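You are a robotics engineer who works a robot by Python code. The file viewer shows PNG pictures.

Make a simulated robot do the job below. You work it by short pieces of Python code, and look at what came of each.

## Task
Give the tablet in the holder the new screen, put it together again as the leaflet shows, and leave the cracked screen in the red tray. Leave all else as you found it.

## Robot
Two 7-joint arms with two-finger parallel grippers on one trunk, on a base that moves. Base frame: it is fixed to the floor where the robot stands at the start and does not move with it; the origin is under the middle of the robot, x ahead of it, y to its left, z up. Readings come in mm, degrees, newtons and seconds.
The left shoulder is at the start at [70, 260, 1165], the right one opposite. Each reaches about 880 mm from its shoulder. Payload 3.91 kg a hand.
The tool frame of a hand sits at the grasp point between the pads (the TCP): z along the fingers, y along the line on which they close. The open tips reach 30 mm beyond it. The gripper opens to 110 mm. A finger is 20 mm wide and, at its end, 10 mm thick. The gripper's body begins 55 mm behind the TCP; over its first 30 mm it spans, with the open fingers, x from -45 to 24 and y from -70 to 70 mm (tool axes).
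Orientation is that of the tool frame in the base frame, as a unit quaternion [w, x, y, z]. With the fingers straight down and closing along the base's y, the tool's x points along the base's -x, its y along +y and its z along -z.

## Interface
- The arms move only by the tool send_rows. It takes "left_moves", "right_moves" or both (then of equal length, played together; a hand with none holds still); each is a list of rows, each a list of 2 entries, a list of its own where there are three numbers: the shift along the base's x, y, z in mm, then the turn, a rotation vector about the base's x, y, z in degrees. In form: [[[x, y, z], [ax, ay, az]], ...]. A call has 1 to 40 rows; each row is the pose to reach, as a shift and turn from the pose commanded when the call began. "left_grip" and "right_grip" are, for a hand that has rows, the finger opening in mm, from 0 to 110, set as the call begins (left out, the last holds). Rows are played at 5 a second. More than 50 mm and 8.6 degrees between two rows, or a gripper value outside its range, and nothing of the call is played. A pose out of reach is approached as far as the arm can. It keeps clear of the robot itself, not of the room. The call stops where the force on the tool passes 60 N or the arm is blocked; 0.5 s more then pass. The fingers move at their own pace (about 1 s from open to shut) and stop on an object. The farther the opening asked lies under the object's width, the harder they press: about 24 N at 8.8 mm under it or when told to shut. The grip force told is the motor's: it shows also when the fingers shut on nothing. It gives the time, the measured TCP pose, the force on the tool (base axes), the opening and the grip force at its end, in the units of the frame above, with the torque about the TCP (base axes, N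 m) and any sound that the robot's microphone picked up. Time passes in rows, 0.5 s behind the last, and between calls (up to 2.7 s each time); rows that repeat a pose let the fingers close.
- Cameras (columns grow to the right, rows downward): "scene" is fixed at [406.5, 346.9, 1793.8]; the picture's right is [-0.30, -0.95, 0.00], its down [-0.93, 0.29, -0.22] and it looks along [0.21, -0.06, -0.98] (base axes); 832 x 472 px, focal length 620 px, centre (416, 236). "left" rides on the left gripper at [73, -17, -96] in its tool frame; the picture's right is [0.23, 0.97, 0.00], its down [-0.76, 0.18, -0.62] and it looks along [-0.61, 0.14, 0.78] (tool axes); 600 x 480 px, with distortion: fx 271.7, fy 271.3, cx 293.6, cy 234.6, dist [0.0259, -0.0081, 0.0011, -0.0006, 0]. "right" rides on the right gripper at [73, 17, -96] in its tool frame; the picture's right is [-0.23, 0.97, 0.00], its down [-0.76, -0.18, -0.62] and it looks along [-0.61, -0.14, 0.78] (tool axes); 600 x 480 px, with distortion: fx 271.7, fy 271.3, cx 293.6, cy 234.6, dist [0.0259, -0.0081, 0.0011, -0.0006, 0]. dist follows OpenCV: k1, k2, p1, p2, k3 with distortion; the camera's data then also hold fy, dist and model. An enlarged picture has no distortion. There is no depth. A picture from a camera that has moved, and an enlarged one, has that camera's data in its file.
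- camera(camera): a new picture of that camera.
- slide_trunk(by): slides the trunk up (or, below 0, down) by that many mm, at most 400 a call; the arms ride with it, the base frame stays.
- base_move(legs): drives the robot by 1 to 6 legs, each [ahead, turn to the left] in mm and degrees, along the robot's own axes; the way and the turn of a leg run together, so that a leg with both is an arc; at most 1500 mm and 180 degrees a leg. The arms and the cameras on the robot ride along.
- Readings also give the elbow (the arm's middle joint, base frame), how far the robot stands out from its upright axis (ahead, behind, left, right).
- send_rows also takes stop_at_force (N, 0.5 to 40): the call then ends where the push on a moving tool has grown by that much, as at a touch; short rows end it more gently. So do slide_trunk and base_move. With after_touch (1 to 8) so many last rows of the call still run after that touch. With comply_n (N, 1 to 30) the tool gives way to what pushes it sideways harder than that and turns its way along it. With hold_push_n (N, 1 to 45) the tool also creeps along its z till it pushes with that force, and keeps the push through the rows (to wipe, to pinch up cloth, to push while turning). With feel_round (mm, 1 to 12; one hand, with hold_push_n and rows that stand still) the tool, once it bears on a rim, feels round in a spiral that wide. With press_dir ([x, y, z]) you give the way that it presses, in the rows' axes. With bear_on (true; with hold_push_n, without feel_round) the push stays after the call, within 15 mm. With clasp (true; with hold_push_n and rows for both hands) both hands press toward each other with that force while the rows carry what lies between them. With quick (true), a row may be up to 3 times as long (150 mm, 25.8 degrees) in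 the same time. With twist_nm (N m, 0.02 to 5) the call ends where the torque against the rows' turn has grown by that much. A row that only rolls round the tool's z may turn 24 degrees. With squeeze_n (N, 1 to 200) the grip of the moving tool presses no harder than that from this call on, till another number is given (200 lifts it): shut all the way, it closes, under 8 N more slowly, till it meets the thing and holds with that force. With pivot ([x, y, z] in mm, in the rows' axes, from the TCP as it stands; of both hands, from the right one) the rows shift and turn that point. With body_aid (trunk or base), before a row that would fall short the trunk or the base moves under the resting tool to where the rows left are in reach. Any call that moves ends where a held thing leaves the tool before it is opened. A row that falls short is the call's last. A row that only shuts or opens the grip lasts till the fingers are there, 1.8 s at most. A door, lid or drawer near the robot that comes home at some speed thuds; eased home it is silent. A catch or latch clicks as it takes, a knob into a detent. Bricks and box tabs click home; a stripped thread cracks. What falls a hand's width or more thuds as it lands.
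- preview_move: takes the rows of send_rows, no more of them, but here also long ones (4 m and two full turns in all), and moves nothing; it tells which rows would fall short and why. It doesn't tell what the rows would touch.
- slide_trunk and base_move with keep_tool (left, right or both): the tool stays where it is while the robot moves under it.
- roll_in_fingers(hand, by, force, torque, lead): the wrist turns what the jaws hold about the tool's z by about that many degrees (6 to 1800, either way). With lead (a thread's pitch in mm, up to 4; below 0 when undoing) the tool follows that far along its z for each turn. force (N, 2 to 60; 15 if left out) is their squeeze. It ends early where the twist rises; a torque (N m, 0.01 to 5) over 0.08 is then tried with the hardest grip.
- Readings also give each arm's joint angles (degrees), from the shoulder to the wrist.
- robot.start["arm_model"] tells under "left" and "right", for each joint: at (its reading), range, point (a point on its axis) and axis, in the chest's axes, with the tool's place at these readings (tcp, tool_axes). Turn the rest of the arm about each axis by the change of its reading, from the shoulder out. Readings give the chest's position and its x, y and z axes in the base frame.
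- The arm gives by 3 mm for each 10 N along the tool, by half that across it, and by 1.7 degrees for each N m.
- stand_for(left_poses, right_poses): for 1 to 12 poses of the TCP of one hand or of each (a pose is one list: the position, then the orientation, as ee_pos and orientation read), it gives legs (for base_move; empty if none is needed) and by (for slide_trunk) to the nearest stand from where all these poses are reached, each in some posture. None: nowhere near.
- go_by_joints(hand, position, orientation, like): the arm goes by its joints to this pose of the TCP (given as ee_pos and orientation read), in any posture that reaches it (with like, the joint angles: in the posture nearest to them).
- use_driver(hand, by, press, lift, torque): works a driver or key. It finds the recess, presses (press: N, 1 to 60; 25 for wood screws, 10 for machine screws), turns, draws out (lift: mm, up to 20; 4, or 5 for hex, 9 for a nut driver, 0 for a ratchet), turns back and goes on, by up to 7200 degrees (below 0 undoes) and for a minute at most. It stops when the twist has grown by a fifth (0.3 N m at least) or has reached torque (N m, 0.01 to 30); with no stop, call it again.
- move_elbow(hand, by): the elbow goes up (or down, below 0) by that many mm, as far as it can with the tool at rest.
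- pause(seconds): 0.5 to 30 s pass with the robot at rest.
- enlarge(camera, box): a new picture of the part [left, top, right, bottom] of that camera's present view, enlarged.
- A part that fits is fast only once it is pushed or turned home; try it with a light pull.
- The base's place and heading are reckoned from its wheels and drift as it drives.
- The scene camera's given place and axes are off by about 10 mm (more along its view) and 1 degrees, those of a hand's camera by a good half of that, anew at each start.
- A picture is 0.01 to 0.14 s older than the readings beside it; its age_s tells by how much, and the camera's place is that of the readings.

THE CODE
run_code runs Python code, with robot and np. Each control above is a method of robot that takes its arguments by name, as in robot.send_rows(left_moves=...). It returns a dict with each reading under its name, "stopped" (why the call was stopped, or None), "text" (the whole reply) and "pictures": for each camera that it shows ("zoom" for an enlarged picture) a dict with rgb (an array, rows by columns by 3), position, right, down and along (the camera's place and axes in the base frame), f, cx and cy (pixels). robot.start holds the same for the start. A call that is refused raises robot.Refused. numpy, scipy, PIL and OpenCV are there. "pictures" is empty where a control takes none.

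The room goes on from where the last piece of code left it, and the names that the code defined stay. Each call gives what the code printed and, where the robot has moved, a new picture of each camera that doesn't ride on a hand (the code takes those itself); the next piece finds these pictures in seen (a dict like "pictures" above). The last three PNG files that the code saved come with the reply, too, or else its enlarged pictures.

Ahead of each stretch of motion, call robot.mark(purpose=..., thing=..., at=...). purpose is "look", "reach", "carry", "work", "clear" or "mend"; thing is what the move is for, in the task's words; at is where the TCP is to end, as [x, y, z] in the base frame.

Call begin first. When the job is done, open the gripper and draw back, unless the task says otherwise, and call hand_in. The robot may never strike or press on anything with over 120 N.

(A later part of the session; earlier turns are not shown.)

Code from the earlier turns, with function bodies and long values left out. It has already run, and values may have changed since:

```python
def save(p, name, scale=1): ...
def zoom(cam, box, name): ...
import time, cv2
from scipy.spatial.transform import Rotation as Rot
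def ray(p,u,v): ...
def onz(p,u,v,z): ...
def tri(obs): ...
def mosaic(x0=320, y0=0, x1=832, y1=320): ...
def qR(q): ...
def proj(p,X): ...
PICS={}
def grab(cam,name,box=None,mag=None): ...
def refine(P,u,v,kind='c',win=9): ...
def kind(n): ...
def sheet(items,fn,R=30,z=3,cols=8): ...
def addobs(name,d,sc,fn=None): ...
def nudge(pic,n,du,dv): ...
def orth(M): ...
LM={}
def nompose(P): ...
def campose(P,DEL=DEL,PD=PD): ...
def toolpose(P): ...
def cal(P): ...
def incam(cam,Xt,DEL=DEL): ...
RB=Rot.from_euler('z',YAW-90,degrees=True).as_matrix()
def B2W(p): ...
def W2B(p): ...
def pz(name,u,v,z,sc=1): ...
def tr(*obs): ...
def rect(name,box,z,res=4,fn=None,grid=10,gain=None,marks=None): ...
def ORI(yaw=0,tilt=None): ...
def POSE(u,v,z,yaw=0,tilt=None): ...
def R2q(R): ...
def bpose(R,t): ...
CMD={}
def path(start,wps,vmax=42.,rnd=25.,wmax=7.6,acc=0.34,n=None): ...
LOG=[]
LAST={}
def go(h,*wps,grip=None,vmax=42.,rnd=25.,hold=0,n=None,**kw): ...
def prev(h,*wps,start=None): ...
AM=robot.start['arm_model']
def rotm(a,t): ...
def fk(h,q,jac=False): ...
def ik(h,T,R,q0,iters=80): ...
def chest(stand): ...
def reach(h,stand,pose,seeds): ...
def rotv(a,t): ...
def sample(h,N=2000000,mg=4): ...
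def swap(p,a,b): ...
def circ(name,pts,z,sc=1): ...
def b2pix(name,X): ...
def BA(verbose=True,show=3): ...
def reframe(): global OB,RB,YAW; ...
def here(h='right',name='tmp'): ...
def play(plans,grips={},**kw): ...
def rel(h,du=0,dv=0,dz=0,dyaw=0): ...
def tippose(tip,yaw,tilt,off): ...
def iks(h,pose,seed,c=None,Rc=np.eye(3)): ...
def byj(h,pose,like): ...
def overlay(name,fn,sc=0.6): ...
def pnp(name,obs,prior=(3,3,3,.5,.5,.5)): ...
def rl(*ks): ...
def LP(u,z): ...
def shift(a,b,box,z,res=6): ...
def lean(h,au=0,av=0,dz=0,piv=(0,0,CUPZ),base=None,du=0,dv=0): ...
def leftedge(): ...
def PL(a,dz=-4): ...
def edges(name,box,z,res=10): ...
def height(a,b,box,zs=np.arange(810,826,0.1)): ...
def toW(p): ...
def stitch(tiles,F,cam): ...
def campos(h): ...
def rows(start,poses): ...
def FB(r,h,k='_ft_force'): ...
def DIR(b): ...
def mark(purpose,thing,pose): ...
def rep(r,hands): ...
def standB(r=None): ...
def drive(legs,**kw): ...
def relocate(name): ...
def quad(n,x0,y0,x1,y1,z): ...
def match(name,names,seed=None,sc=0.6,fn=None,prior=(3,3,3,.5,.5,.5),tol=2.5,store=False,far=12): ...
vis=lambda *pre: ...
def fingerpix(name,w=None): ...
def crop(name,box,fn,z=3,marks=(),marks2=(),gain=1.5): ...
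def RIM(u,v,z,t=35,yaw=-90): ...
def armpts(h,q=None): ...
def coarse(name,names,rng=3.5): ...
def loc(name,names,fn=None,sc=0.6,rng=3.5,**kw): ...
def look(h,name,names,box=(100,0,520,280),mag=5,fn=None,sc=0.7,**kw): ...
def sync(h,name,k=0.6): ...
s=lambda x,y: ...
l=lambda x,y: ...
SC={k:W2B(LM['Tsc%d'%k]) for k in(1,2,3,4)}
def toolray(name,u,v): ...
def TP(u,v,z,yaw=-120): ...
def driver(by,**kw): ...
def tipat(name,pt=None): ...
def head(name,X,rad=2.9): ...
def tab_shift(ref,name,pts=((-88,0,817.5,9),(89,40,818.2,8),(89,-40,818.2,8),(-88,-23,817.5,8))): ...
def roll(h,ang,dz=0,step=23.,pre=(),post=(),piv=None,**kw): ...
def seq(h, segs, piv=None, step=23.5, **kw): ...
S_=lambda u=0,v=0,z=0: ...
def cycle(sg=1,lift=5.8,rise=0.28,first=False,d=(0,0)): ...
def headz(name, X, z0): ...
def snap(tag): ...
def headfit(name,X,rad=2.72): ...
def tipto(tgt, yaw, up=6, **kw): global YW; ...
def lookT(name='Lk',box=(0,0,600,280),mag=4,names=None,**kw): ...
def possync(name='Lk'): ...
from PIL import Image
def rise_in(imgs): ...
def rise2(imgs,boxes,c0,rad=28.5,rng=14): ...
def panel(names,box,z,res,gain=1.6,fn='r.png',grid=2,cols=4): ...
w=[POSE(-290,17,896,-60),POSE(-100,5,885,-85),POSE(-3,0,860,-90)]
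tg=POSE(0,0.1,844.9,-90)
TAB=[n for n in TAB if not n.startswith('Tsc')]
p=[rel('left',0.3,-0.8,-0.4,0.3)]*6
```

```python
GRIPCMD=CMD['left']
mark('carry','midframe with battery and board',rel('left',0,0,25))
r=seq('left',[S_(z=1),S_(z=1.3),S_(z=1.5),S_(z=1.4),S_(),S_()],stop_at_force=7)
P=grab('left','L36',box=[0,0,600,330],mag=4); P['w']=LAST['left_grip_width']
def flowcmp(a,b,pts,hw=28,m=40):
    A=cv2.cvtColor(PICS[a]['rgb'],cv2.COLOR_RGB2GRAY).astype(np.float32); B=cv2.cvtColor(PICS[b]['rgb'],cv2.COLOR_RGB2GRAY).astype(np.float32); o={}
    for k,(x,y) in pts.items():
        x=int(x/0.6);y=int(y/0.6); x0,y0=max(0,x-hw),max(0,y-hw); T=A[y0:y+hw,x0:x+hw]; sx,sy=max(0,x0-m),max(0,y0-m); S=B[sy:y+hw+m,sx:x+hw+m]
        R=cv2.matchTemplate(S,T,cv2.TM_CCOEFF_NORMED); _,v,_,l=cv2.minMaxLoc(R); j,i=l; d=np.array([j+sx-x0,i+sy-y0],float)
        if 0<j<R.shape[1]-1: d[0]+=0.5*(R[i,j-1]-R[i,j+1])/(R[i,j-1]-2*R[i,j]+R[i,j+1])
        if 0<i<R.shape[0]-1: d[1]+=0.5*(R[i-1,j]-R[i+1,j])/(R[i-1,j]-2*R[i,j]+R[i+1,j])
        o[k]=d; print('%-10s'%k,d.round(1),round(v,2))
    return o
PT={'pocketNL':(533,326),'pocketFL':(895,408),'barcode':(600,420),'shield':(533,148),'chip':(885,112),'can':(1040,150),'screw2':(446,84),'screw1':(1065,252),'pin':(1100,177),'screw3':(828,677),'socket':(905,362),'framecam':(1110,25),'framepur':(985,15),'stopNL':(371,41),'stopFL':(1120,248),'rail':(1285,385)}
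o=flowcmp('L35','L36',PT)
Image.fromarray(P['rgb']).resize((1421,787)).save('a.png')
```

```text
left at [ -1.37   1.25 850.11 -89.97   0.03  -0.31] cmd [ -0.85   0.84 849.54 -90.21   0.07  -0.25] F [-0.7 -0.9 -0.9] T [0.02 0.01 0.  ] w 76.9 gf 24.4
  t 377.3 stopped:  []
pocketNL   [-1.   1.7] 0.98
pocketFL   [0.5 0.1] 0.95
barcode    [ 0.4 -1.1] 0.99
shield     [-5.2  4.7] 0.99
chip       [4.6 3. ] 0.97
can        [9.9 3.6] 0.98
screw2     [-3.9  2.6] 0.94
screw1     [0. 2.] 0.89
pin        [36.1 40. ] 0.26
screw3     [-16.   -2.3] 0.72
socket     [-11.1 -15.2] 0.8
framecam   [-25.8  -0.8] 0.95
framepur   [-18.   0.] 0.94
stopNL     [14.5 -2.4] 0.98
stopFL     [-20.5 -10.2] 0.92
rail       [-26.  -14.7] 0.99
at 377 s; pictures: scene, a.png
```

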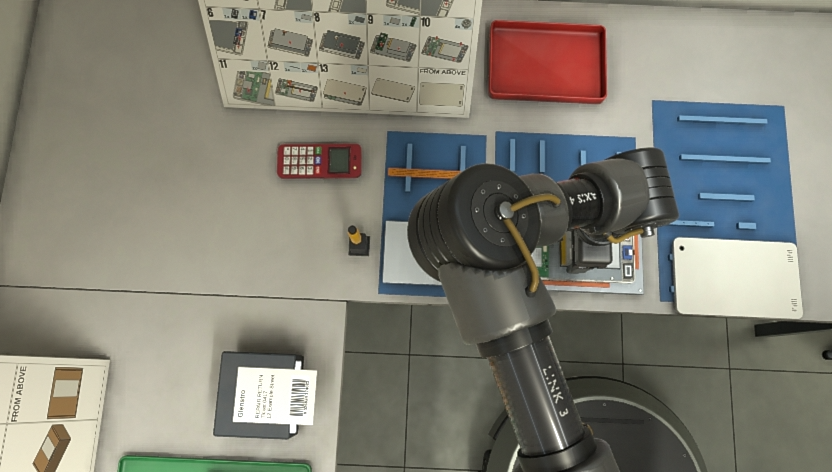

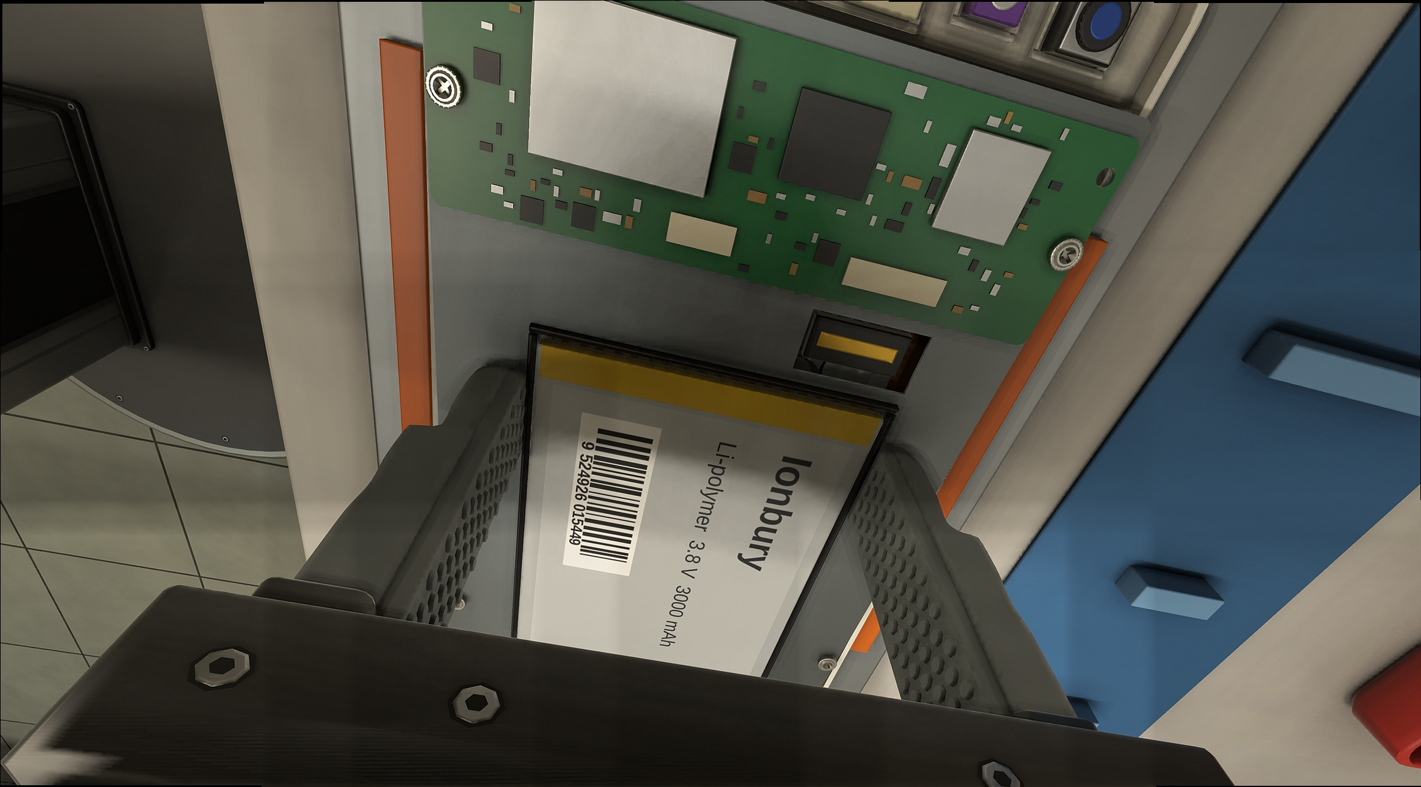

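```python
ims=[]
for n in ['L34','L35','L36']:
    im=PICS[n]['rgb']; ims.append(np.hstack([cv2.resize(im[1040:1180,1310:1490],None,fx=3,fy=3,interpolation=cv2.INTER_CUBIC),cv2.resize(im[930:1070,680:860],None,fx=3,fy=3,interpolation=cv2.INTER_CUBIC)]))
Image.fromarray(np.clip(np.vstack(ims)*1.5,0,255).astype(np.uint8)).save('c.png')
z=robot.enlarge(camera='scene',box=[560,220,660,300])['pictures']['zoom']['rgb']; Image.fromarray(z).save('z.png')
```

```text
at 377 s; pictures: c.png, z.png
```

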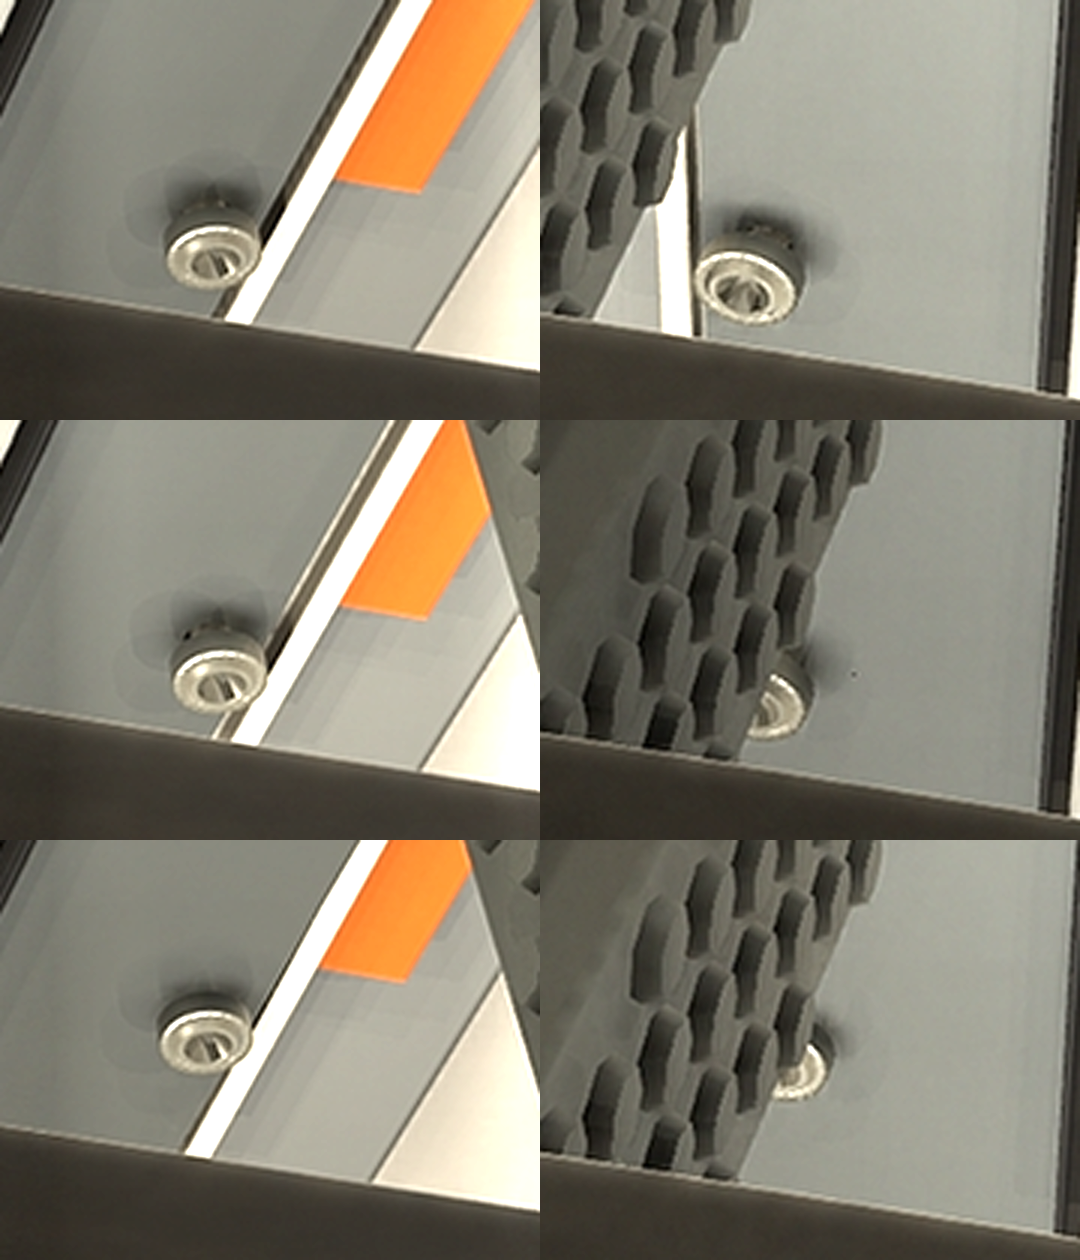

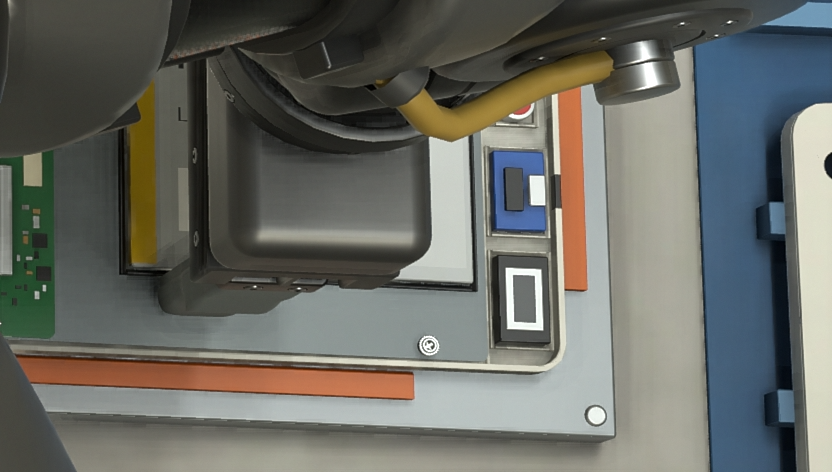

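```python
from scipy.optimize import least_squares
def backp(name,uv,z):
    P=cal(PICS[name]); d=np.array(P['along'])+np.array(P['right'])*(uv[0]-P['cx'])/P['f']+np.array(P['down'])*(uv[1]-P['cy'])/P['f']; o=np.array(P['position']); return W2B(o+d*(z-o[2])/d[2])
def track(a,b,uv,hw=16,m=45,guess=(0,0)):
    A=cv2.cvtColor(PICS[a]['rgb'],cv2.COLOR_RGB2GRAY).astype(np.float32); B=cv2.cvtColor(PICS[b]['rgb'],cv2.COLOR_RGB2GRAY).astype(np.float32)
    x,y=int(round(uv[0])),int(round(uv[1])); x0,y0=max(0,x-hw),max(0,y-hw); T=A[y0:y+hw,x0:x+hw]; sx,sy=max(0,x0-m+int(guess[0])),max(0,y0-m+int(guess[1])); S=B[sy:y+hw+m+int(guess[1]),sx:x+hw+m+int(guess[0])]
    R=cv2.matchTemplate(S,T,cv2.TM_CCOEFF_NORMED); _,v,_,l=cv2.minMaxLoc(R); j,i=l; d=np.array([j+sx-x0,i+sy-y0],float)
    if 0<j<R.shape[1]-1: d[0]+=0.5*(R[i,j-1]-R[i,j+1])/(R[i,j-1]-2*R[i,j]+R[i,j+1])
    if 0<i<R.shape[0]-1: d[1]+=0.5*(R[i-1,j]-R[i+1,j])/(R[i-1,j]-2*R[i,j]+R[i+1,j])
    return np.array(uv)+d,v
STK=[((533,148),818.4),((703,194),818.4),((738,37),818.4),((800,88),817.3),((888,111),817.3),((862,198),817.3),((969,128),817.8),((1044,150),817.8),((928,224),817.8),((1000,241),817.8),((670,209),817.6),((731,253),817.6),((842,282),817.6),((936,303),817.6),((533,326),817.3),((895,408),817.3),((582,413),819.1),((661,429),819.1),((563,573),819.1),((629,580),819.1),((668,640),819.1),((748,563),819.1),((795,465),819.1),((727,447),819.1),((490,63),817.),((533,207),817.)]
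STK=[(np.array(p)/0.6,z) for p,z in STK]
def stackfit(name,ref='L35',m=30):
    X=[];U=[]
    for p,z in STK:
        q,v=track(ref,name,p,m=m)
        if v>0.85: X.append(backp(ref,p,z)); U.append(q)
    X=np.array(X);U=np.array(U); c=np.array([0,0,815.1])
    T=lambda x,Y:(np.atleast_2d(Y)-c)@Rot.from_rotvec(np.radians(x[3:])).as_matrix().T+c+x[:3]
    s=least_squares(lambda x:(b2pix(name,T(x,X))-U).ravel(),np.zeros(6),loss='soft_l1')
    print(name,'stack',len(X),'rms',np.sqrt((s.fun**2).mean()).round(2),s.x.round(2))
    for k in SC: print('  at screw',k,(T(s.x,[*SC[k][:2],815.1])[0]-[*SC[k][:2],815.1]).round(2))
    return s.x
FIX=['oNL','oFL','oFR','rB2a','rB2c','rB3a','rB3b','rB3c','rB3d','To1','Tpu']
for n in ['L35','L36']: loc(n,FIX,prior=(3,3,3,.15,.15,.2))
x=stackfit('L36')
```

```text
L35 good 9 of 9 rms 0.59 delta [ 1.41 -0.12 -0.13  0.05 -0.05 -0.08] tool [ -1.12  -0.09 846.19 -89.89   0.02  -0.25]
L36 good 9 of 9 rms 0.49 delta [ 0.27 -1.09  0.68 -0.02  0.01  0.1 ] tool [ -1.15   0.26 850.77 -89.86   0.02  -0.3 ]
L36 stack 23 rms 0.2 [-0.13  0.36  3.92 -0.1   2.73  0.15]
  at screw 1 [-0.21  0.21  6.57]
  at screw 2 [0.09 0.21 6.74]
  at screw 3 [-0.35  0.52  0.85]
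  at screw 4 [-0.05  0.52  1.03]
at 377 s; pictures: none, as the robot has not moved
```

```python
for l in LOG[-4:]: print(l[2]['text'][:1500]); print('---')
```

```text
clock: 372.9
left_ee_pos: [532.6, 46.1, 861.4]
left_orientation: [0.003, 0.816, 0.579, -0.001]
left_ft_force: [0.6, -0.2, 0.6]
left_ft_torque: [-0.01, 0.03, 0.0]
left_grip_width: 90.1
left_gripper_force: 0.1
left_joint angles: [102.1, 28.6, -120.1, 110.0, -63.4, 1.9, 79.0]
left_elbow: [528.7, 259.3, 1230.6]
right_ee_pos: [271.0, -458.2, 941.9]
right_orientation: [0.001, 0.835, 0.55, 0.0]
right_ft_force: [-0.6, -0.3, 0.7]
right_ft_torque: [-0.01, -0.02, -0.01]
right_grip_width: 16.4
right_gripper_force: 24.1
right_joint angles: [117.9, 52.0, -122.6, 130.2, -71.7, 6.4, -101.6]
right_elbow: [105.5, -608.5, 1278.0]
left joints allow a turn about the tool's z of: [250.0, -90.0]
trunk travel left (down, up): [-684.0, 256.0]
robot x, y, heading: [3.3, 4.2, -19.0]
stands out: [547.0, 284.0, 494.0, 620.0]
chest position: [-0.4, 0.7, 1173.9]
chest axes: [[0.9442, -0.3295, -0.0001], [0.3295, 0.9442, 0.0], [0.0001, 0.0, 1.0]]
---
clock: 374.6
left_ee_pos: [533.6, 45.8, 847.9]
left_orientation: [0.002, 0.817, 0.577, -0.002]
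left_ft_force: [-0.3, 0.3, 0.6]
left_ft_torque: [0.02, 0.03, 0.0]
left_grip_width: 86.1
left_gripper_force: 0.0
left_joint angles: [100.3, 28.2, -120.5, 108.6, -62.7, 0.8, 77.8]
left_elbow: [528.3, 253.0, 1219.3]
right_ee_pos: [270.9, -458.3, 941.9]
right_orientation: [0.001, 0.835, 0.55, 0.0]
right_ft_force: [0.0, 0.0, -0.9]
right_ft_torque: [-0.02, 0.01, 0.0]
right_grip_width: 16.4
right_gripper_force: 24.1
right_joint angles: [118.0, 52.0, -122.6, 130.2, -71.7, 6.4, -101.6]
right_elbow: [105.5, -608.5, 1278.0]
left joints allow a turn about the tool's z of: [250.0, -90.0]
trunk travel left (down, up): [-684.0, 256.0]
robot x, y, heading: [3.3, 4.2, -19.0]
stands out: [547.0, 284.0, 492.0, 620.0]
chest position: [-0.4, 0.6, 1173.9]
chest axes: [[0.9442, -0.3295, -0.0001], [0.3295, 0.9442, 0.0001], [0.0001, -0.0001, 1.0]]
stopped in row 6 (left hand): the force on the tool changed by as much as was asked; the commanded pose now lies on the row's line, as far along as the tool got
---
clock: 375.9
left_ee_pos: [531.5, 45.7, 847.6]
left_orientation: [0.002, 0.815, 0.58, -0.002]
left_ft_force: [1.2, 0.5, 1.2]
left_mean force: [0.71, 0.04, 0.42]
left_ft_torque: [-0.02, -0.03, -0.02]
left_grip_width: 76.9
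left_gripper_force: 23.1
left_joint angles: [100.3, 28.3, -120.4, 108.9, -62.8, 0.7, 78.4]
left_elbow: [524.4, 257.8, 1221.2]
right_ee_pos: [271.0, -458.4, 941.9]
right_orientation: [0.001, 0.835, 0.55, 0.0]
right_ft_force: [-1.0, 0.0, -0.1]
right_mean force: [-0.23, 0.06, -0.04]
right_ft_torque: [0.0, -0.05, 0.0]
right_grip_width: 16.4
right_gripper_force: 23.6
right_joint angles: [118.0, 52.0, -122.6, 130.2, -71.7, 6.4, -101.6]
right_elbow: [105.5, -608.5, 1278.0]
left joints allow a turn about the tool's z of: [250.0, -90.0]
trunk travel left (down, up): [-684.0, 256.0]
robot x, y, heading: [3.3, 4.2, -19.0]
stands out: [544.0, 284.0, 492.0, 620.0]
chest position: [-0.3, 0.5, 1173.9]
chest axes: [[0.9441, -0.3295, -0.0002], [0.3295, 0.9441, 0.0001], [0.0002, -0.0001, 1.0]]
---
clock: 377.3
left_ee_pos: [533.4, 45.9, 851.5]
left_orientation: [0.002, 0.815, 0.58, -0.002]
left_ft_force: [-0.6, 0.9, -0.9]
left_mean force: [0.02, -0.15, -1.02]
left_ft_torque: [0.0, -0.02, 0.0]
left_grip_width: 76.9
left_gripper_force: 24.4
left_joint angles: [100.7, 28.4, -120.1, 109.1, -63.1, 1.1, 78.6]
left_elbow: [524.9, 257.8, 1224.7]
right_ee_pos: [271.0, -458.3, 942.0]
right_orientation: [0.001, 0.835, 0.55, 0.0]
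right_ft_force: [-0.1, -0.2, 0.5]
right_mean force: [-0.13, 0.0, -0.48]
right_ft_torque: [-0.02, 0.01, -0.01]
right_grip_width: 16.4
right_gripper_force: 23.8
right_joint angles: [118.0, 52.0, -122.6, 130.2, -71.7, 6.5, -101.6]
right_elbow: [105.5, -608.5, 1278.0]
left joints allow a turn about the tool's z of: [250.0, -90.0]
trunk travel left (down, up): [-684.0, 256.0]
robot x, y, heading: [3.3, 4.2, -19.0]
stands out: [544.0, 284.0, 493.0, 620.0]
chest position: [-0.2, 0.6, 1173.9]
chest axes: [[0.9442, -0.3295, -0.0003], [0.3295, 0.9442, 0.0], [0.0002, -0.0001, 1.0]]
---
at 377 s; pictures: none, as the robot has not moved
```

```python
mark('mend','midframe with battery and board',rel('left',0,0,-5.6))
r=seq('left',[S_(0.05,-0.25,-1.2),S_(z=-1.5),S_(z=-1.5),S_(z=-1.2),S_(z=-0.6),S_(),S_()])
print(r['left_mean force'])
P=grab('left','L37',box=[0,0,600,330],mag=4); P['w']=LAST['left_grip_width']
loc('L37',FIX,prior=(3,3,3,.15,.15,.2)); x=stackfit('L37')
o=flowcmp('L35','L37',PT)
Image.fromarray(P['rgb']).resize((1421,787)).save('a.png')
print(sorted(set((l[2]['left_grip_width'],round(l[2]['left_gripper_force'])) for l in LOG)))
```

```text
left at [ -1.63   1.45 845.96 -89.91   0.05  -0.19] cmd [ -0.8    0.59 843.54 -90.21   0.07  -0.25] F [ 0.5 -0.2  3.7] T [-0.01  0.04 -0.02] w 76.9 gf 24.0
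  t 378.8 stopped:  []
[0.3, 0.7, 4.01]
L37 good 9 of 9 rms 0.47 delta [ 0.68 -1.62  0.14 -0.01 -0.02  0.05] tool [ -0.93  -0.12 846.11 -89.85   0.04  -0.21]
L37 stack 25 rms 0.15 [ 0.02 -0.02 -0.04  0.04 -0.01  0.11]
  at screw 1 [-0.08 -0.13 -0.02]
  at screw 2 [ 0.13 -0.13 -0.1 ]
  at screw 3 [-0.08  0.1   0.01]
  at screw 4 [ 0.13  0.1  -0.07]
pocketNL   [-0.2 -0.8] 0.99
pocketFL   [ 0.5 -1.2] 0.98
barcode    [-0.4 -0.7] 0.99
shield     [-0.7 -1.3] 0.99
chip       [-0.1 -2.3] 0.98
can        [ 0.2 -2.6] 0.99
screw2     [-2.  -4.1] 0.92
screw1     [ 0.4 -1. ] 0.95
pin        [-0.4 -2.4] 0.98
screw3     [-0.5 -0.4] 0.93
socket     [-0.6 -1.3] 0.97
framecam   [-0.9 -3. ] 0.99
framepur   [-0.8  0. ] 0.85
stopNL     [ 0.2 -2.5] 0.98
stopFL     [ 1.1 -1. ] 1.0
rail       [ 1.3 -0.4] 0.99
[(12.5, 16), (12.5, 17), (12.6, 17), (13.3, 23), (13.3, 24), (13.3, 25), (19.7, 0), (19.7, 16), (19.7, 17), (22.2, 0), (23.7, 0), (27.4, 0), (28.6, 0), (39.9, 0), (76.9, 23), (76.9, 24), (77.6, 0), (77.7, 0), (86.1, 0), (90.1, 0), (109.9, 0)]
at 379 s; pictures: scene, a.png
```

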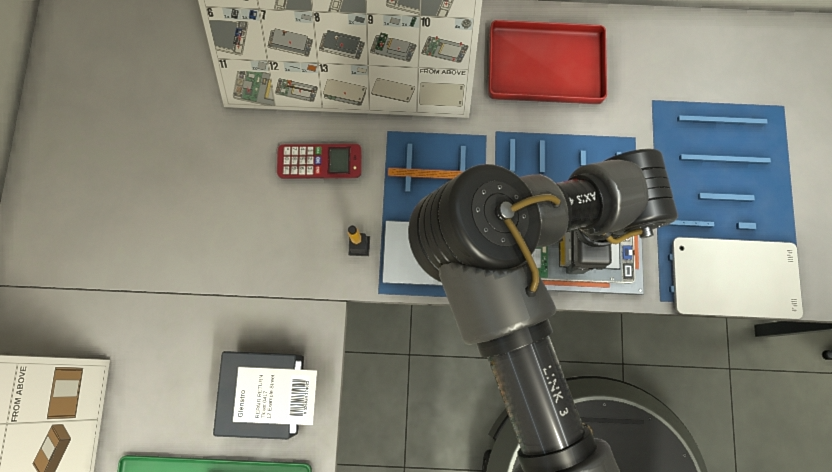

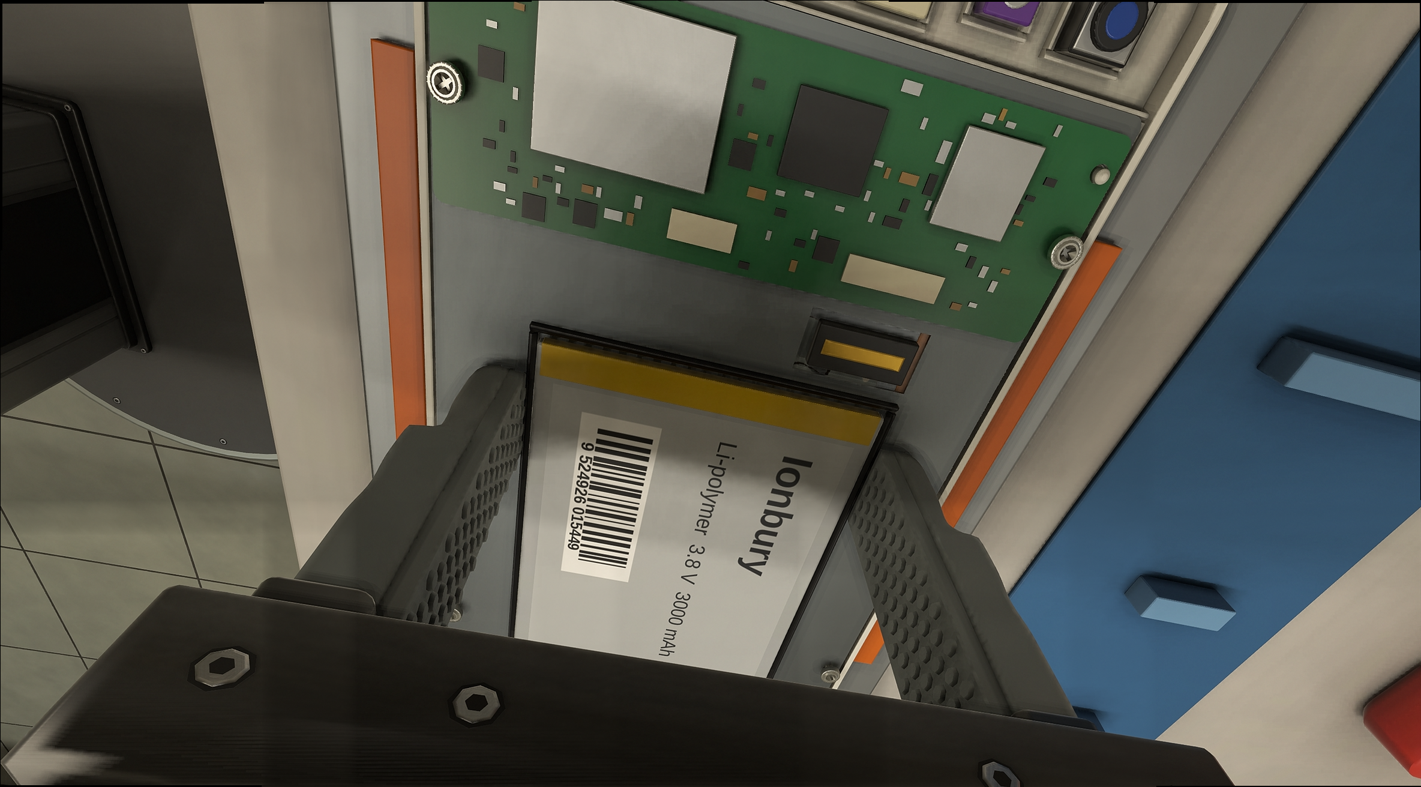

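```python
for n in ['To1','To3','Tpu','Tk1a','Tcbd','Tcwd']: print(n,W2B(LM[n]))
for l in LOG[:16]:
    r=l[2]; print(r['clock'],r['right_ft_force'],r['right_ft_torque'],r['right_orientation'],r['right_ee_pos'])
```

```text
To1 [-88.43 -17.78 817.31]
To3 [-88.38 -28.16 817.31]
Tpu [-88.59  28.2  817.11]
Tk1a [ 94.74  31.43 817.42]
Tcbd [-70.07  15.8  817.08]
Tcwd [-71.08  42.99 818.04]
4.0 [-0.8, 0.4, 0.3] [0.01, -0.04, 0.04] [0.0, 0.814, 0.58, 0.001] [495.1, -377.9, 925.9]
5.7 [0.1, -0.4, -0.3] [-0.01, -0.01, 0.02] [0.0, 0.814, 0.58, 0.001] [487.2, -393.1, 839.2]
6.7 [0.3, 0.1, -0.3] [0.0, 0.04, 0.02] [-0.001, 0.814, 0.58, 0.001] [487.3, -393.1, 839.0]
8.0 [-0.2, -0.5, -0.8] [-0.01, 0.0, 0.01] [0.0, 0.814, 0.58, 0.001] [487.2, -393.7, 847.4]
11.3 [0.3, 0.2, 0.4] [0.0, -0.06, -0.04] [-0.001, 0.814, 0.58, 0.0] [530.4, 41.5, 893.1]
12.3 [-0.7, -0.7, 0.2] [0.04, -0.01, -0.02] [-0.001, 0.814, 0.58, 0.0] [533.2, 45.1, 867.3]
14.4 [0.2, 0.4, 0.2] [-0.03, 0.02, -0.02] [0.0, 0.814, 0.58, 0.001] [533.1, 45.1, 861.9]
15.7 [0.0, 0.8, -2.6] [0.03, 0.01, 0.0] [-0.001, 0.814, 0.58, 0.001] [532.8, 46.0, 864.1]
17.5 [0.1, -0.5, -3.3] [0.01, 0.02, 0.02] [-0.001, 0.814, 0.58, 0.001] [533.0, 46.8, 876.1]
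19.3 [-0.1, -0.6, -2.2] [-0.02, 0.03, -0.01] [-0.001, 0.814, 0.58, 0.0] [533.3, 45.6, 862.7]
26.8 [0.6, 0.2, 1.2] [0.03, 0.02, 0.0] [-0.001, 0.814, 0.58, 0.001] [533.1, 45.3, 862.7]
27.8 [0.3, 1.0, 0.8] [0.03, 0.02, 0.01] [-0.001, 0.814, 0.58, 0.001] [533.1, 45.3, 862.7]
29.6 [-1.5, -2.7, 3.6] [-0.1, 0.09, 0.0] [0.001, 0.815, 0.579, -0.003] [533.2, 45.6, 862.8]
30.5 [-0.5, -1.3, -3.3] [-0.12, 0.07, 0.02] [0.001, 0.814, 0.58, -0.002] [533.2, 45.5, 862.8]
31.4 [-1.1, -1.8, -6.5] [-0.07, -0.04, 0.02] [0.0, 0.814, 0.58, -0.002] [532.9, 44.4, 864.9]
32.4 [-3.1, -5.9, 10.1] [-0.15, 0.18, -0.01] [0.002, 0.814, 0.58, -0.002] [532.9, 44.5, 864.9]
at 379 s; pictures: none, as the robot has not moved
```

```python
def tiltq(q): R=Rot.from_quat([q[1],q[2],q[3],q[0]]).as_matrix(); return round(float(np.degrees(np.arccos(-R[2,2]))),1)
for l in LOG[15:42]:
    r=l[2]; print(r['clock'],(RB.T@np.array(r['right_ft_force'])).round(1),(RB.T@np.array(r['right_ft_torque'])).round(2),tiltq(r['right_orientation']),r['right_ee_pos'],[x for x in r['text'].split('\n') if 'heard' in x])
print(standB()); print(AM['right']['range'], LAST['right_joint angles'], LAST['chest position'])
```

```text
32.4 [ 6.6 -1.  10.1] [-0.12 -0.2  -0.01] 0.3 [532.9, 44.5, 864.9] []
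33.8 [ 1.3 -0.6  3.1] [-0.03 -0.05  0.02] 0.1 [532.2, 44.2, 862.1] []
34.6 [1.6 0.  5. ] [-0.04 -0.11 -0.03] 2.0 [530.7, 45.6, 862.7] []
35.5 [-0.1 -0.9  6.4] [-0.09  0.02  0.  ] 4.1 [530.7, 46.3, 863.6] []
37.2 [-2.5  0.6 -3.8] [-0.03  0.11  0.01] 4.3 [530.1, 44.4, 867.3] []
code143:2: RuntimeWarning: invalid value encountered in arccos
  def tiltq(q): R=Rot.from_quat([q[1],q[2],q[3],q[0]]).as_matrix(); return round(float(np.degrees(np.arccos(-R[2,2]))),1)
38.5 [-2.1  0.8  3.5] [-0.02  0.1  -0.02] nan [532.6, 44.6, 863.4] []
39.2 [-2.   0.2  2.9] [-0.01  0.08 -0.04] 0.0 [532.6, 44.6, 863.4] []
41.4 [ 5.5 -1.9  6.5] [-0.03 -0.19  0.  ] 1.1 [532.8, 45.1, 863.6] []
42.4 [ 0.9  1.4 -0.9] [ 0.03 -0.04 -0.04] 0.9 [532.2, 45.9, 865.5] ['heard: pop']
43.8 [-4.5  1.1 -3. ] [ 0.04  0.01 -0.02] 0.7 [533.3, 48.8, 883.3] []
46.0 [ 0.1 -1.  -0.2] [ 0.   -0.01  0.  ] 0.1 [531.7, 43.9, 885.3] []
49.3 [ 0.5 -0.  -1.2] [ 0.07 -0.01  0.01] 0.1 [408.7, -190.8, 883.5] []
50.6 [0.3 0.4 0.5] [-0.01 -0.03 -0.02] 0.1 [402.4, -191.0, 862.7] []
52.4 [-0.1 -0.   0.9] [-0.03  0.09  0.  ] 0.1 [403.9, -191.4, 856.2] []
53.9 [ 1.3 -0.5  8.5] [-0.06 -0.01  0.02] 15.9 [413.8, -194.0, 856.9] []
55.1 [-0.2  1.  -0.7] [0.03 0.   0.  ] 15.9 [416.0, -193.2, 864.0] []
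57.4 [ 1.   0.1 -0.6] [-0.02  0.    0.  ] 0.4 [385.3, -402.2, 964.0] []
61.1 [-0.9  0.7  0.1] [ 0.01 -0.06 -0.02] 0.1 [232.1, -507.2, 964.0] []
62.5 [0.2 0.5 0.8] [-0.03 -0.01  0.01] 0.1 [232.0, -507.1, 964.0] []
63.7 [ 0.   0.  -0.1] [ 0.02 -0.    0.01] 0.1 [231.9, -507.2, 963.9] []
64.8 [-0.7  0.8 -1.3] [ 0.01 -0.06  0.01] 0.1 [232.1, -507.2, 964.0] []
68.7 [0.9 0.3 0.7] [ 0.    0.   -0.03] 37.9 [524.9, -24.1, 869.5] []
69.6 [-0.3  0.1  0.3] [ 0.02 -0.03  0.01] 37.7 [527.2, -25.9, 862.9] []
71.0 [-0.1 -1.1 14.2] [-0.07  0.14  0.05] 38.5 [527.1, -24.2, 860.1] []
72.7 [ 0.4 -0.7 14.4] [0.01 0.12 0.04] 38.8 [527.4, -24.4, 860.0] ['heard: pop']
74.0 [ 0.8  0.5 14.6] [ 0.    0.17 -0.03] 38.7 [527.5, -24.4, 860.0] []
76.9 [-0.  -0.2 13.2] [-0.04  0.21  0.  ] 38.6 [527.4, -24.3, 860.1] []
[ 211.76 -485.95    0.11]
[[-66.0, 170.0], [-23.0, 147.0], [-147.0, 147.0], [2.0, 144.0], [-84.0, 84.0], [-115.0, 115.0], [-172.0, 172.0]] [117.9, 52.0, -122.6, 130.2, -71.7, 6.4, -101.6] [-0.7, 0.6, 1174.0]
at 379 s; pictures: none, as the robot has not moved
```

```python
lo,hi=np.array(AM['right']['range']).T
def arcend(s,ang,st=None):
    u,v,h=standB() if st is None else st; a=np.radians(ang); ch=s*(np.sin(a/2)/(a/2) if ang else 1); d=np.radians(h)+a/2
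    return np.array([u-ch*np.sin(d),v+ch*np.cos(d),h+ang])
TG={'batt':(20,0,860),'mid':(-3,0,853),'B12':(-73,150,855),'B23':(-13,150,855),'C56':(255,195,852),'tray':(-41,317,850),'trayhi':(-41,317,890),'new':(-225,-25,854)}
q0=LAST['right_joint angles']
for s,ang in [(125,45),(100,45),(110,42),(140,42)]:
    st=arcend(s,ang); print('ARC',s,ang,st)
    for yaw in(-90,-45,0):
        o=[]
        for k,p in TG.items():
            q,e,pt=reach('right',(*st,1174),POSE(*p,yaw),[q0,[105,28,-120,110,-63,2,-60]]); o.append('%s %.0f/%.0f/%.0f'%(k,e,np.minimum(q-lo,hi-q)[:6].min(),q[6]))
        print('  yaw',yaw,' | '.join(o))
```

```text
ARC 125 45 [ 164.92 -373.5    45.11]
  yaw -90 batt 0/11/-26 | mid 0/16/-28 | B12 0/20/-63 | B23 0/20/-61 | C56 0/13/-87 | tray 0/20/-95 | trayhi 0/17/-95 | new 0/15/-49
  yaw -45 batt 0/11/-71 | mid 0/16/-73 | B12 0/21/-107 | B23 0/21/-106 | C56 0/13/-132 | tray 0/20/-138 | trayhi 0/19/-138 | new 0/14/-93
  yaw 0 batt 0/11/-116 | mid 0/16/-118 | B12 0/23/-152 | B23 0/22/-150 | C56 40/4/-156 | tray 41/20/-166 | trayhi 35/20/-168 | new 0/14/-136
ARC 100 45 [ 174.29 -395.99   45.11]
  yaw -90 batt 0/15/-32 | mid 0/19/-34 | B12 0/20/-68 | B23 0/20/-66 | C56 0/14/-90 | tray 0/20/-101 | trayhi 0/16/-101 | new 0/15/-54
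  yaw -45 batt 0/15/-77 | mid 0/19/-79 | B12 0/22/-112 | B23 0/21/-110 | C56 0/14/-135 | tray 0/17/-143 | trayhi 0/18/-144 | new 0/14/-97
  yaw 0 batt 0/15/-122 | mid 0/19/-124 | B12 0/23/-156 | B23 0/23/-155 | C56 42/9/-159 | tray 53/19/-166 | trayhi 48/20/-168 | new 0/14/-141
ARC 110 42 [ 173.01 -385.62   42.11]
  yaw -90 batt 0/16/-32 | mid 0/20/-34 | B12 0/19/-68 | B23 0/20/-65 | C56 0/16/-88 | tray 0/19/-101 | trayhi 0/16/-101 | new 0/10/-55
  yaw -45 batt 0/16/-77 | mid 0/20/-79 | B12 0/22/-112 | B23 0/21/-110 | C56 0/16/-133 | tray 0/17/-143 | trayhi 0/18/-143 | new 0/9/-98
  yaw 0 batt 0/16/-122 | mid 0/20/-124 | B12 0/24/-156 | B23 0/23/-154 | C56 37/12/-160 | tray 54/9/-159 | trayhi 53/10/-160 | new 0/9/-142
ARC 140 42 [ 162.45 -358.25   42.11]
  yaw -90 batt 0/12/-25 | mid 0/17/-27 | B12 0/20/-62 | B23 0/20/-60 | C56 0/15/-84 | tray 0/20/-94 | trayhi 0/17/-94 | new 0/10/-50
  yaw -45 batt 0/12/-70 | mid 0/17/-72 | B12 0/21/-106 | B23 0/21/-104 | C56 0/15/-129 | tray 0/20/-137 | trayhi 0/19/-137 | new 0/9/-93
  yaw 0 batt 0/12/-115 | mid 0/17/-117 | B12 0/23/-151 | B23 0/23/-149 | C56 34/5/-156 | tray 42/10/-160 | trayhi 41/11/-160 | new 0/9/-137
at 379 s; pictures: none, as the robot has not moved
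```

```python
w=[rel('left',0,0,25),POSE(-119,-106,1000,-70)]
mark('clear','midframe with battery and board',w[-1])
p=[rel('left',0,0,1.0)]*3+path(rel('left',0,0,1.0),w,42.,15.)
r=play({'left':p},{'left':92},squeeze_n=200)
mark('reach','battery',POSE(130,150,942,-49))
r=drive([[110,45]])
P=grab('right','R9',box=[0,0,600,330],mag=4); P['w']=LAST['right_grip_width']
overlay('R9','a.png',0.6)
```

```text
left at [-119.21 -107.23 1001.07  -69.77    0.26    0.01] cmd [-119. -106. 1000.  -70.    0.   -0.] F [-0.2  0.6  0. ] T [-0.01  0.01  0.02] w 92.2 gf 0.1
  t 381.4 stopped:  []
left at [-329.33 -354.75 1002.36  -25.1     0.09    0.17] cmd [-329.33 -354.75 1002.36  -25.3     0.     -0.  ] F [ 0.4 -0.9  0.4] T [-0.01  0.01  0.01] w 92.2 gf 0.1
right at [134.39 143.05 941.98 -49.44   0.06   0.14] cmd [134.39 143.05 941.98 -49.3   -0.     0.  ] F [ 0.8 -0.1 -0.4] T [ 0.03 -0.02  0.  ] w 16.4 gf 23.6
  t 384.0 stopped:  []
stand [ 179.07 -391.34   44.81]
at 384 s; pictures: scene, a.png
```

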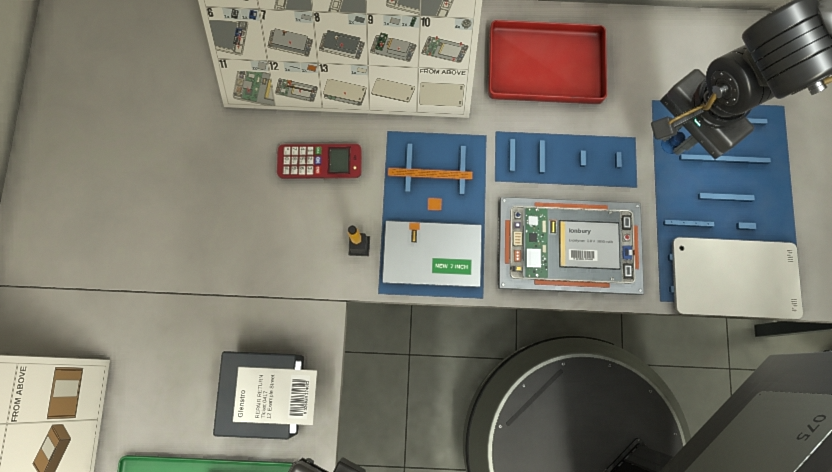

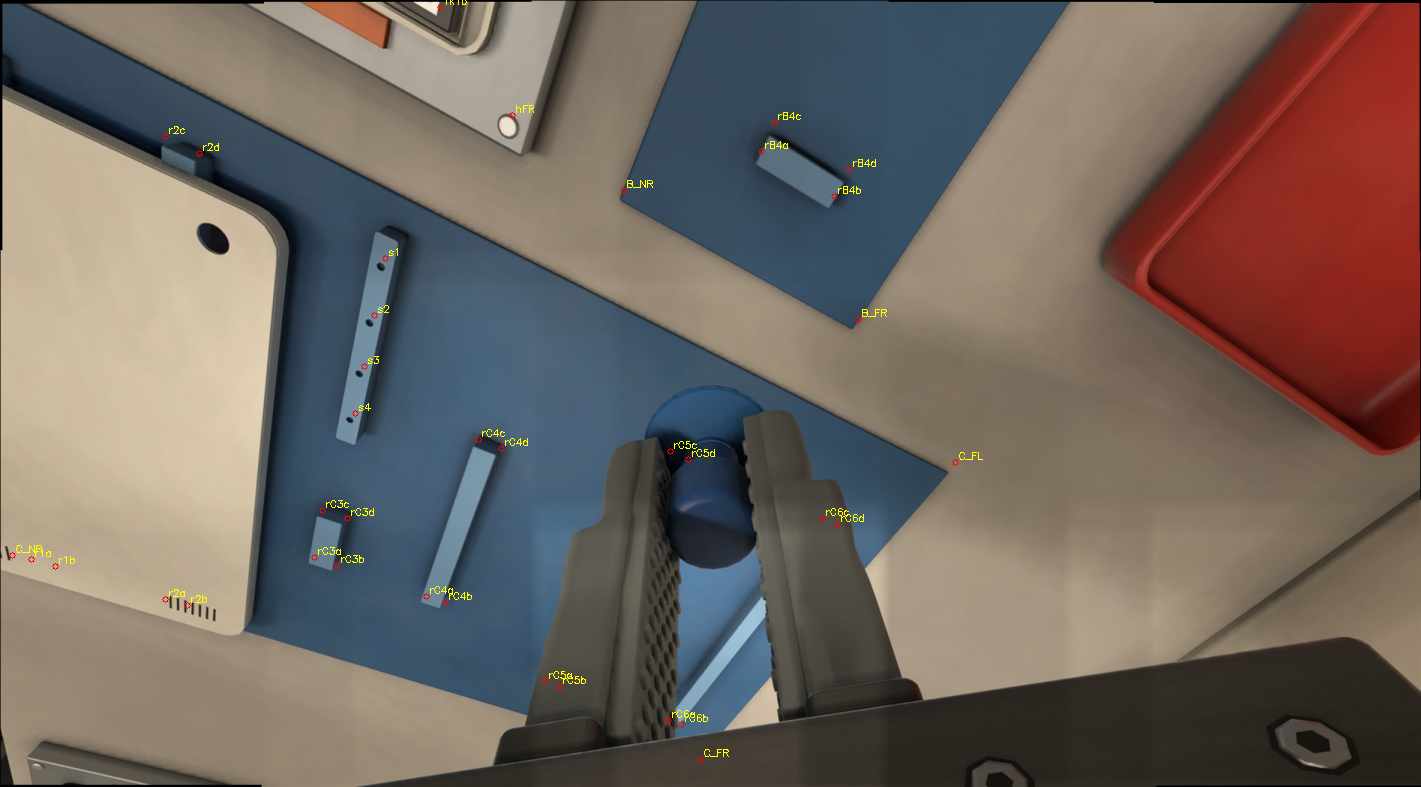

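```python
N9=['hFR','B_NR','B_FR','C_FL','s1','s2','s3','s4','rB4a','rB4b','rB4c','rB4d','rC4a','rC4b','rC4c','rC4d','rC3a','rC3b','rC3c','rC3d']
match('R9',N9,seed={'hFR':(508,126),'B_NR':(620,200),'B_FR':(853,329),'C_FL':(948,472),'s1':(381,267),'s4':(349,420)},prior=(10,10,2,.3,.3,2))
overlay('R9','a.png',0.6); relocate('R9')
prev('right',POSE(22,0,875,-90),POSE(-73,150,860,-90),POSE(255,195,852,-90),POSE(-41,317,890,-90),POSE(-41,317,845,-90),POSE(-225,-25,854,-90),POSE(-3,0,850,-90))
```

```text
R9 good 20 of 20 rms 0.42 delta [-2.87  0.15 -1.31 -0.03  0.04  0.38] tool [131.22 143.58 940.6  -49.06   0.02   0.17]
odometry turned by 0.38 stand [ 179.44 -390.5    45.19]
every row is in reach
at 384 s; pictures: scene, a.png
```

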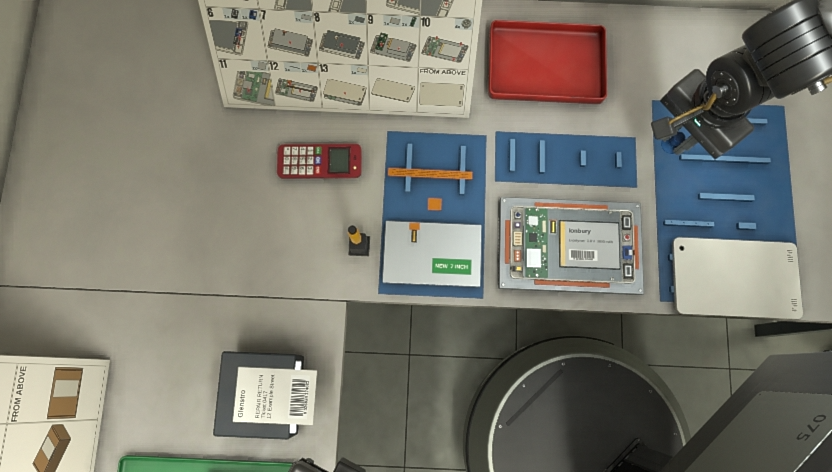

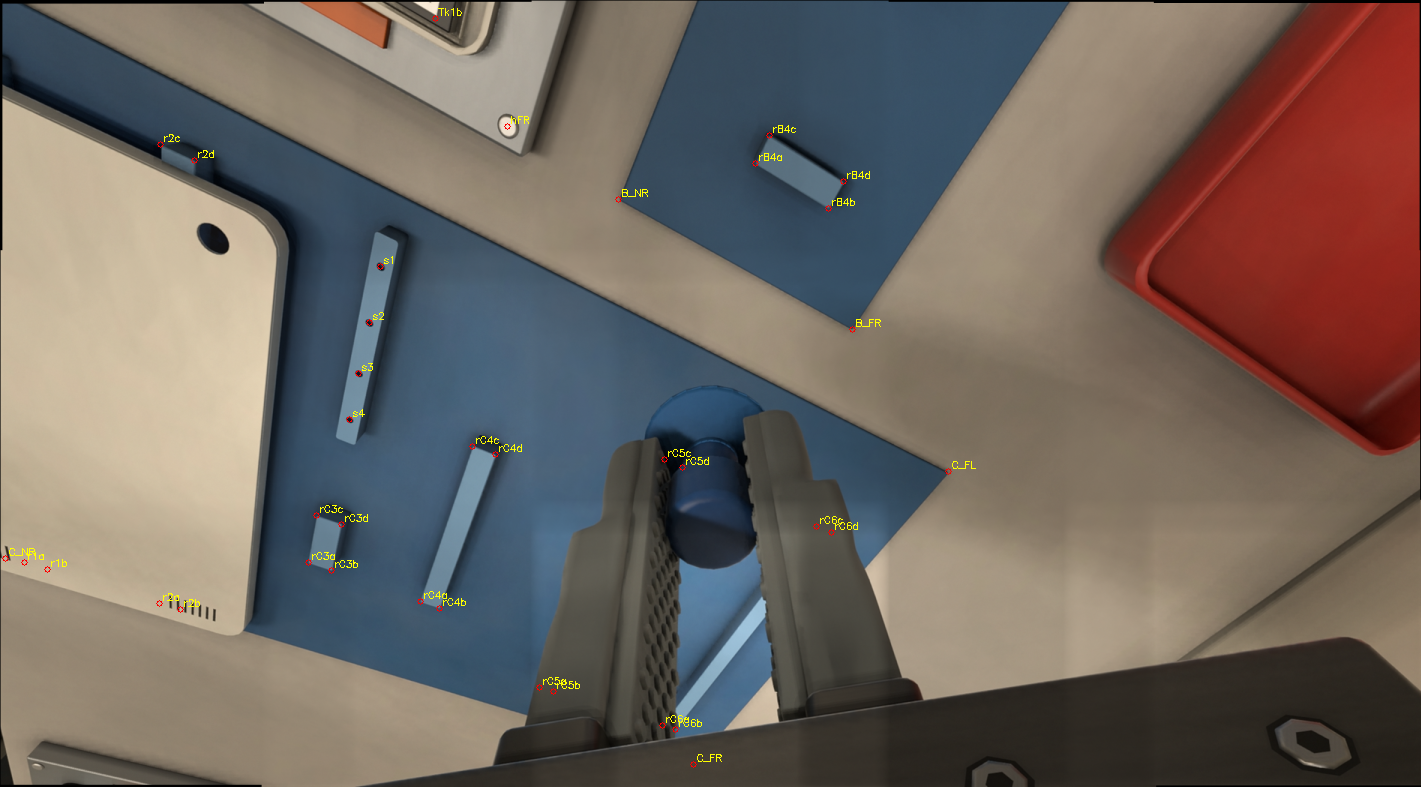

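```python
for l in LOG[5:8]: print(l[1], l[0].get('right_moves') if isinstance(l[0],dict) else l[0], l[2]['stopped'])
tg=POSE(25,0,866,-90)
mark('reach','battery',tg)
r=go('right',POSE(32,8,890,-87),tg,rnd=25)
HOLD=['oNL','oFL','oFR','oNR','oLF','oLN','hFL','hNL','hFR','hNR','rB1a','rB1c','rB2a','rB2c','rB3a','rB3b','rB3c','rB3d']
P=look('right','R10',HOLD+TAB,box=(0,0,600,330),mag=4,fn='a.png',sc=0.6)
def cupcrop(n):
    P=PICS[n]; k=P['f']/271.7; x,y=P['cx']+(299-293.6)*k,P['cy']+(200-234.6)*k; return cv2.resize(P['rgb'][int(y-45*k):int(y+45*k),int(x-45*k):int(x+45*k)],(450,450))
Image.fromarray(np.hstack([cupcrop(n) for n in['R3','R4','R9','R10']])).save('c.png')
```

```text
{} [[[0.282, 0.32, -6.483], [-0.016, -0.006, -0.05]], [[0.847, 0.959, -19.449], [-0.049, -0.018, -0.151]], [[1.129, 1.279, -25.931], [-0.066, -0.024, -0.201]]] None
{'stop_at_force': 9} [[[0.0, 0.0, -0.675], [-0.0, -0.0, 0.0]], [[0.0, 0.0, -2.024], [-0.0, -0.0, 0.0]], [[0.0, 0.0, -4.008], [-0.0, -0.0, 0.0]], [[0.0, 0.0, -5.992], [-0.0, -0.0, 0.0]], [[0.0, 0.0, -7.976], [-0.0, -0.0, 0.0]], [[0.0, 0.0, -9.325], [-0.0, -0.0, 0.0]], [[0.0, 0.0, -10.0], [-0.0, -0.0, 0.0]]] stopped in row 7 (right hand): the force on the tool changed by as much as was asked; the commanded pose now lies on the row's line, as far along as the tool got
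{} [[[0.0, 0.0, 0.5], [0.0, 0.0, 0.0]], [[0.0, 0.0, 1.5], [0.0, 0.0, 0.0]], [[0.0, 0.0, 2.5], [0.0, 0.0, 0.0]], [[0.0, 0.0, 3.0], [0.0, 0.0, 0.0]], [[0.0, 0.0, 3.0], [0.0, 0.0, 0.0]], [[0.0, 0.0, 3.0], [0.0, 0.0, 0.0]]] None
right at [ 24.12  -0.33 867.86 -89.92  -0.14   0.06] cmd [ 25.  -0. 866. -90.   0.   0.] F [ 0.2  0.2 -0.6] T [ 0.04 -0.04  0.  ] w 16.4 gf 23.9
  t 386.0 stopped:  []
R10 good 8 of 13 rms 1.71 delta [-0.56 -6.59  2.17  0.92  0.38  0.07] tool [ 22.93  -5.29 869.29 -89.85   0.77   0.45]
at 386 s; pictures: scene, a.png, c.png
```

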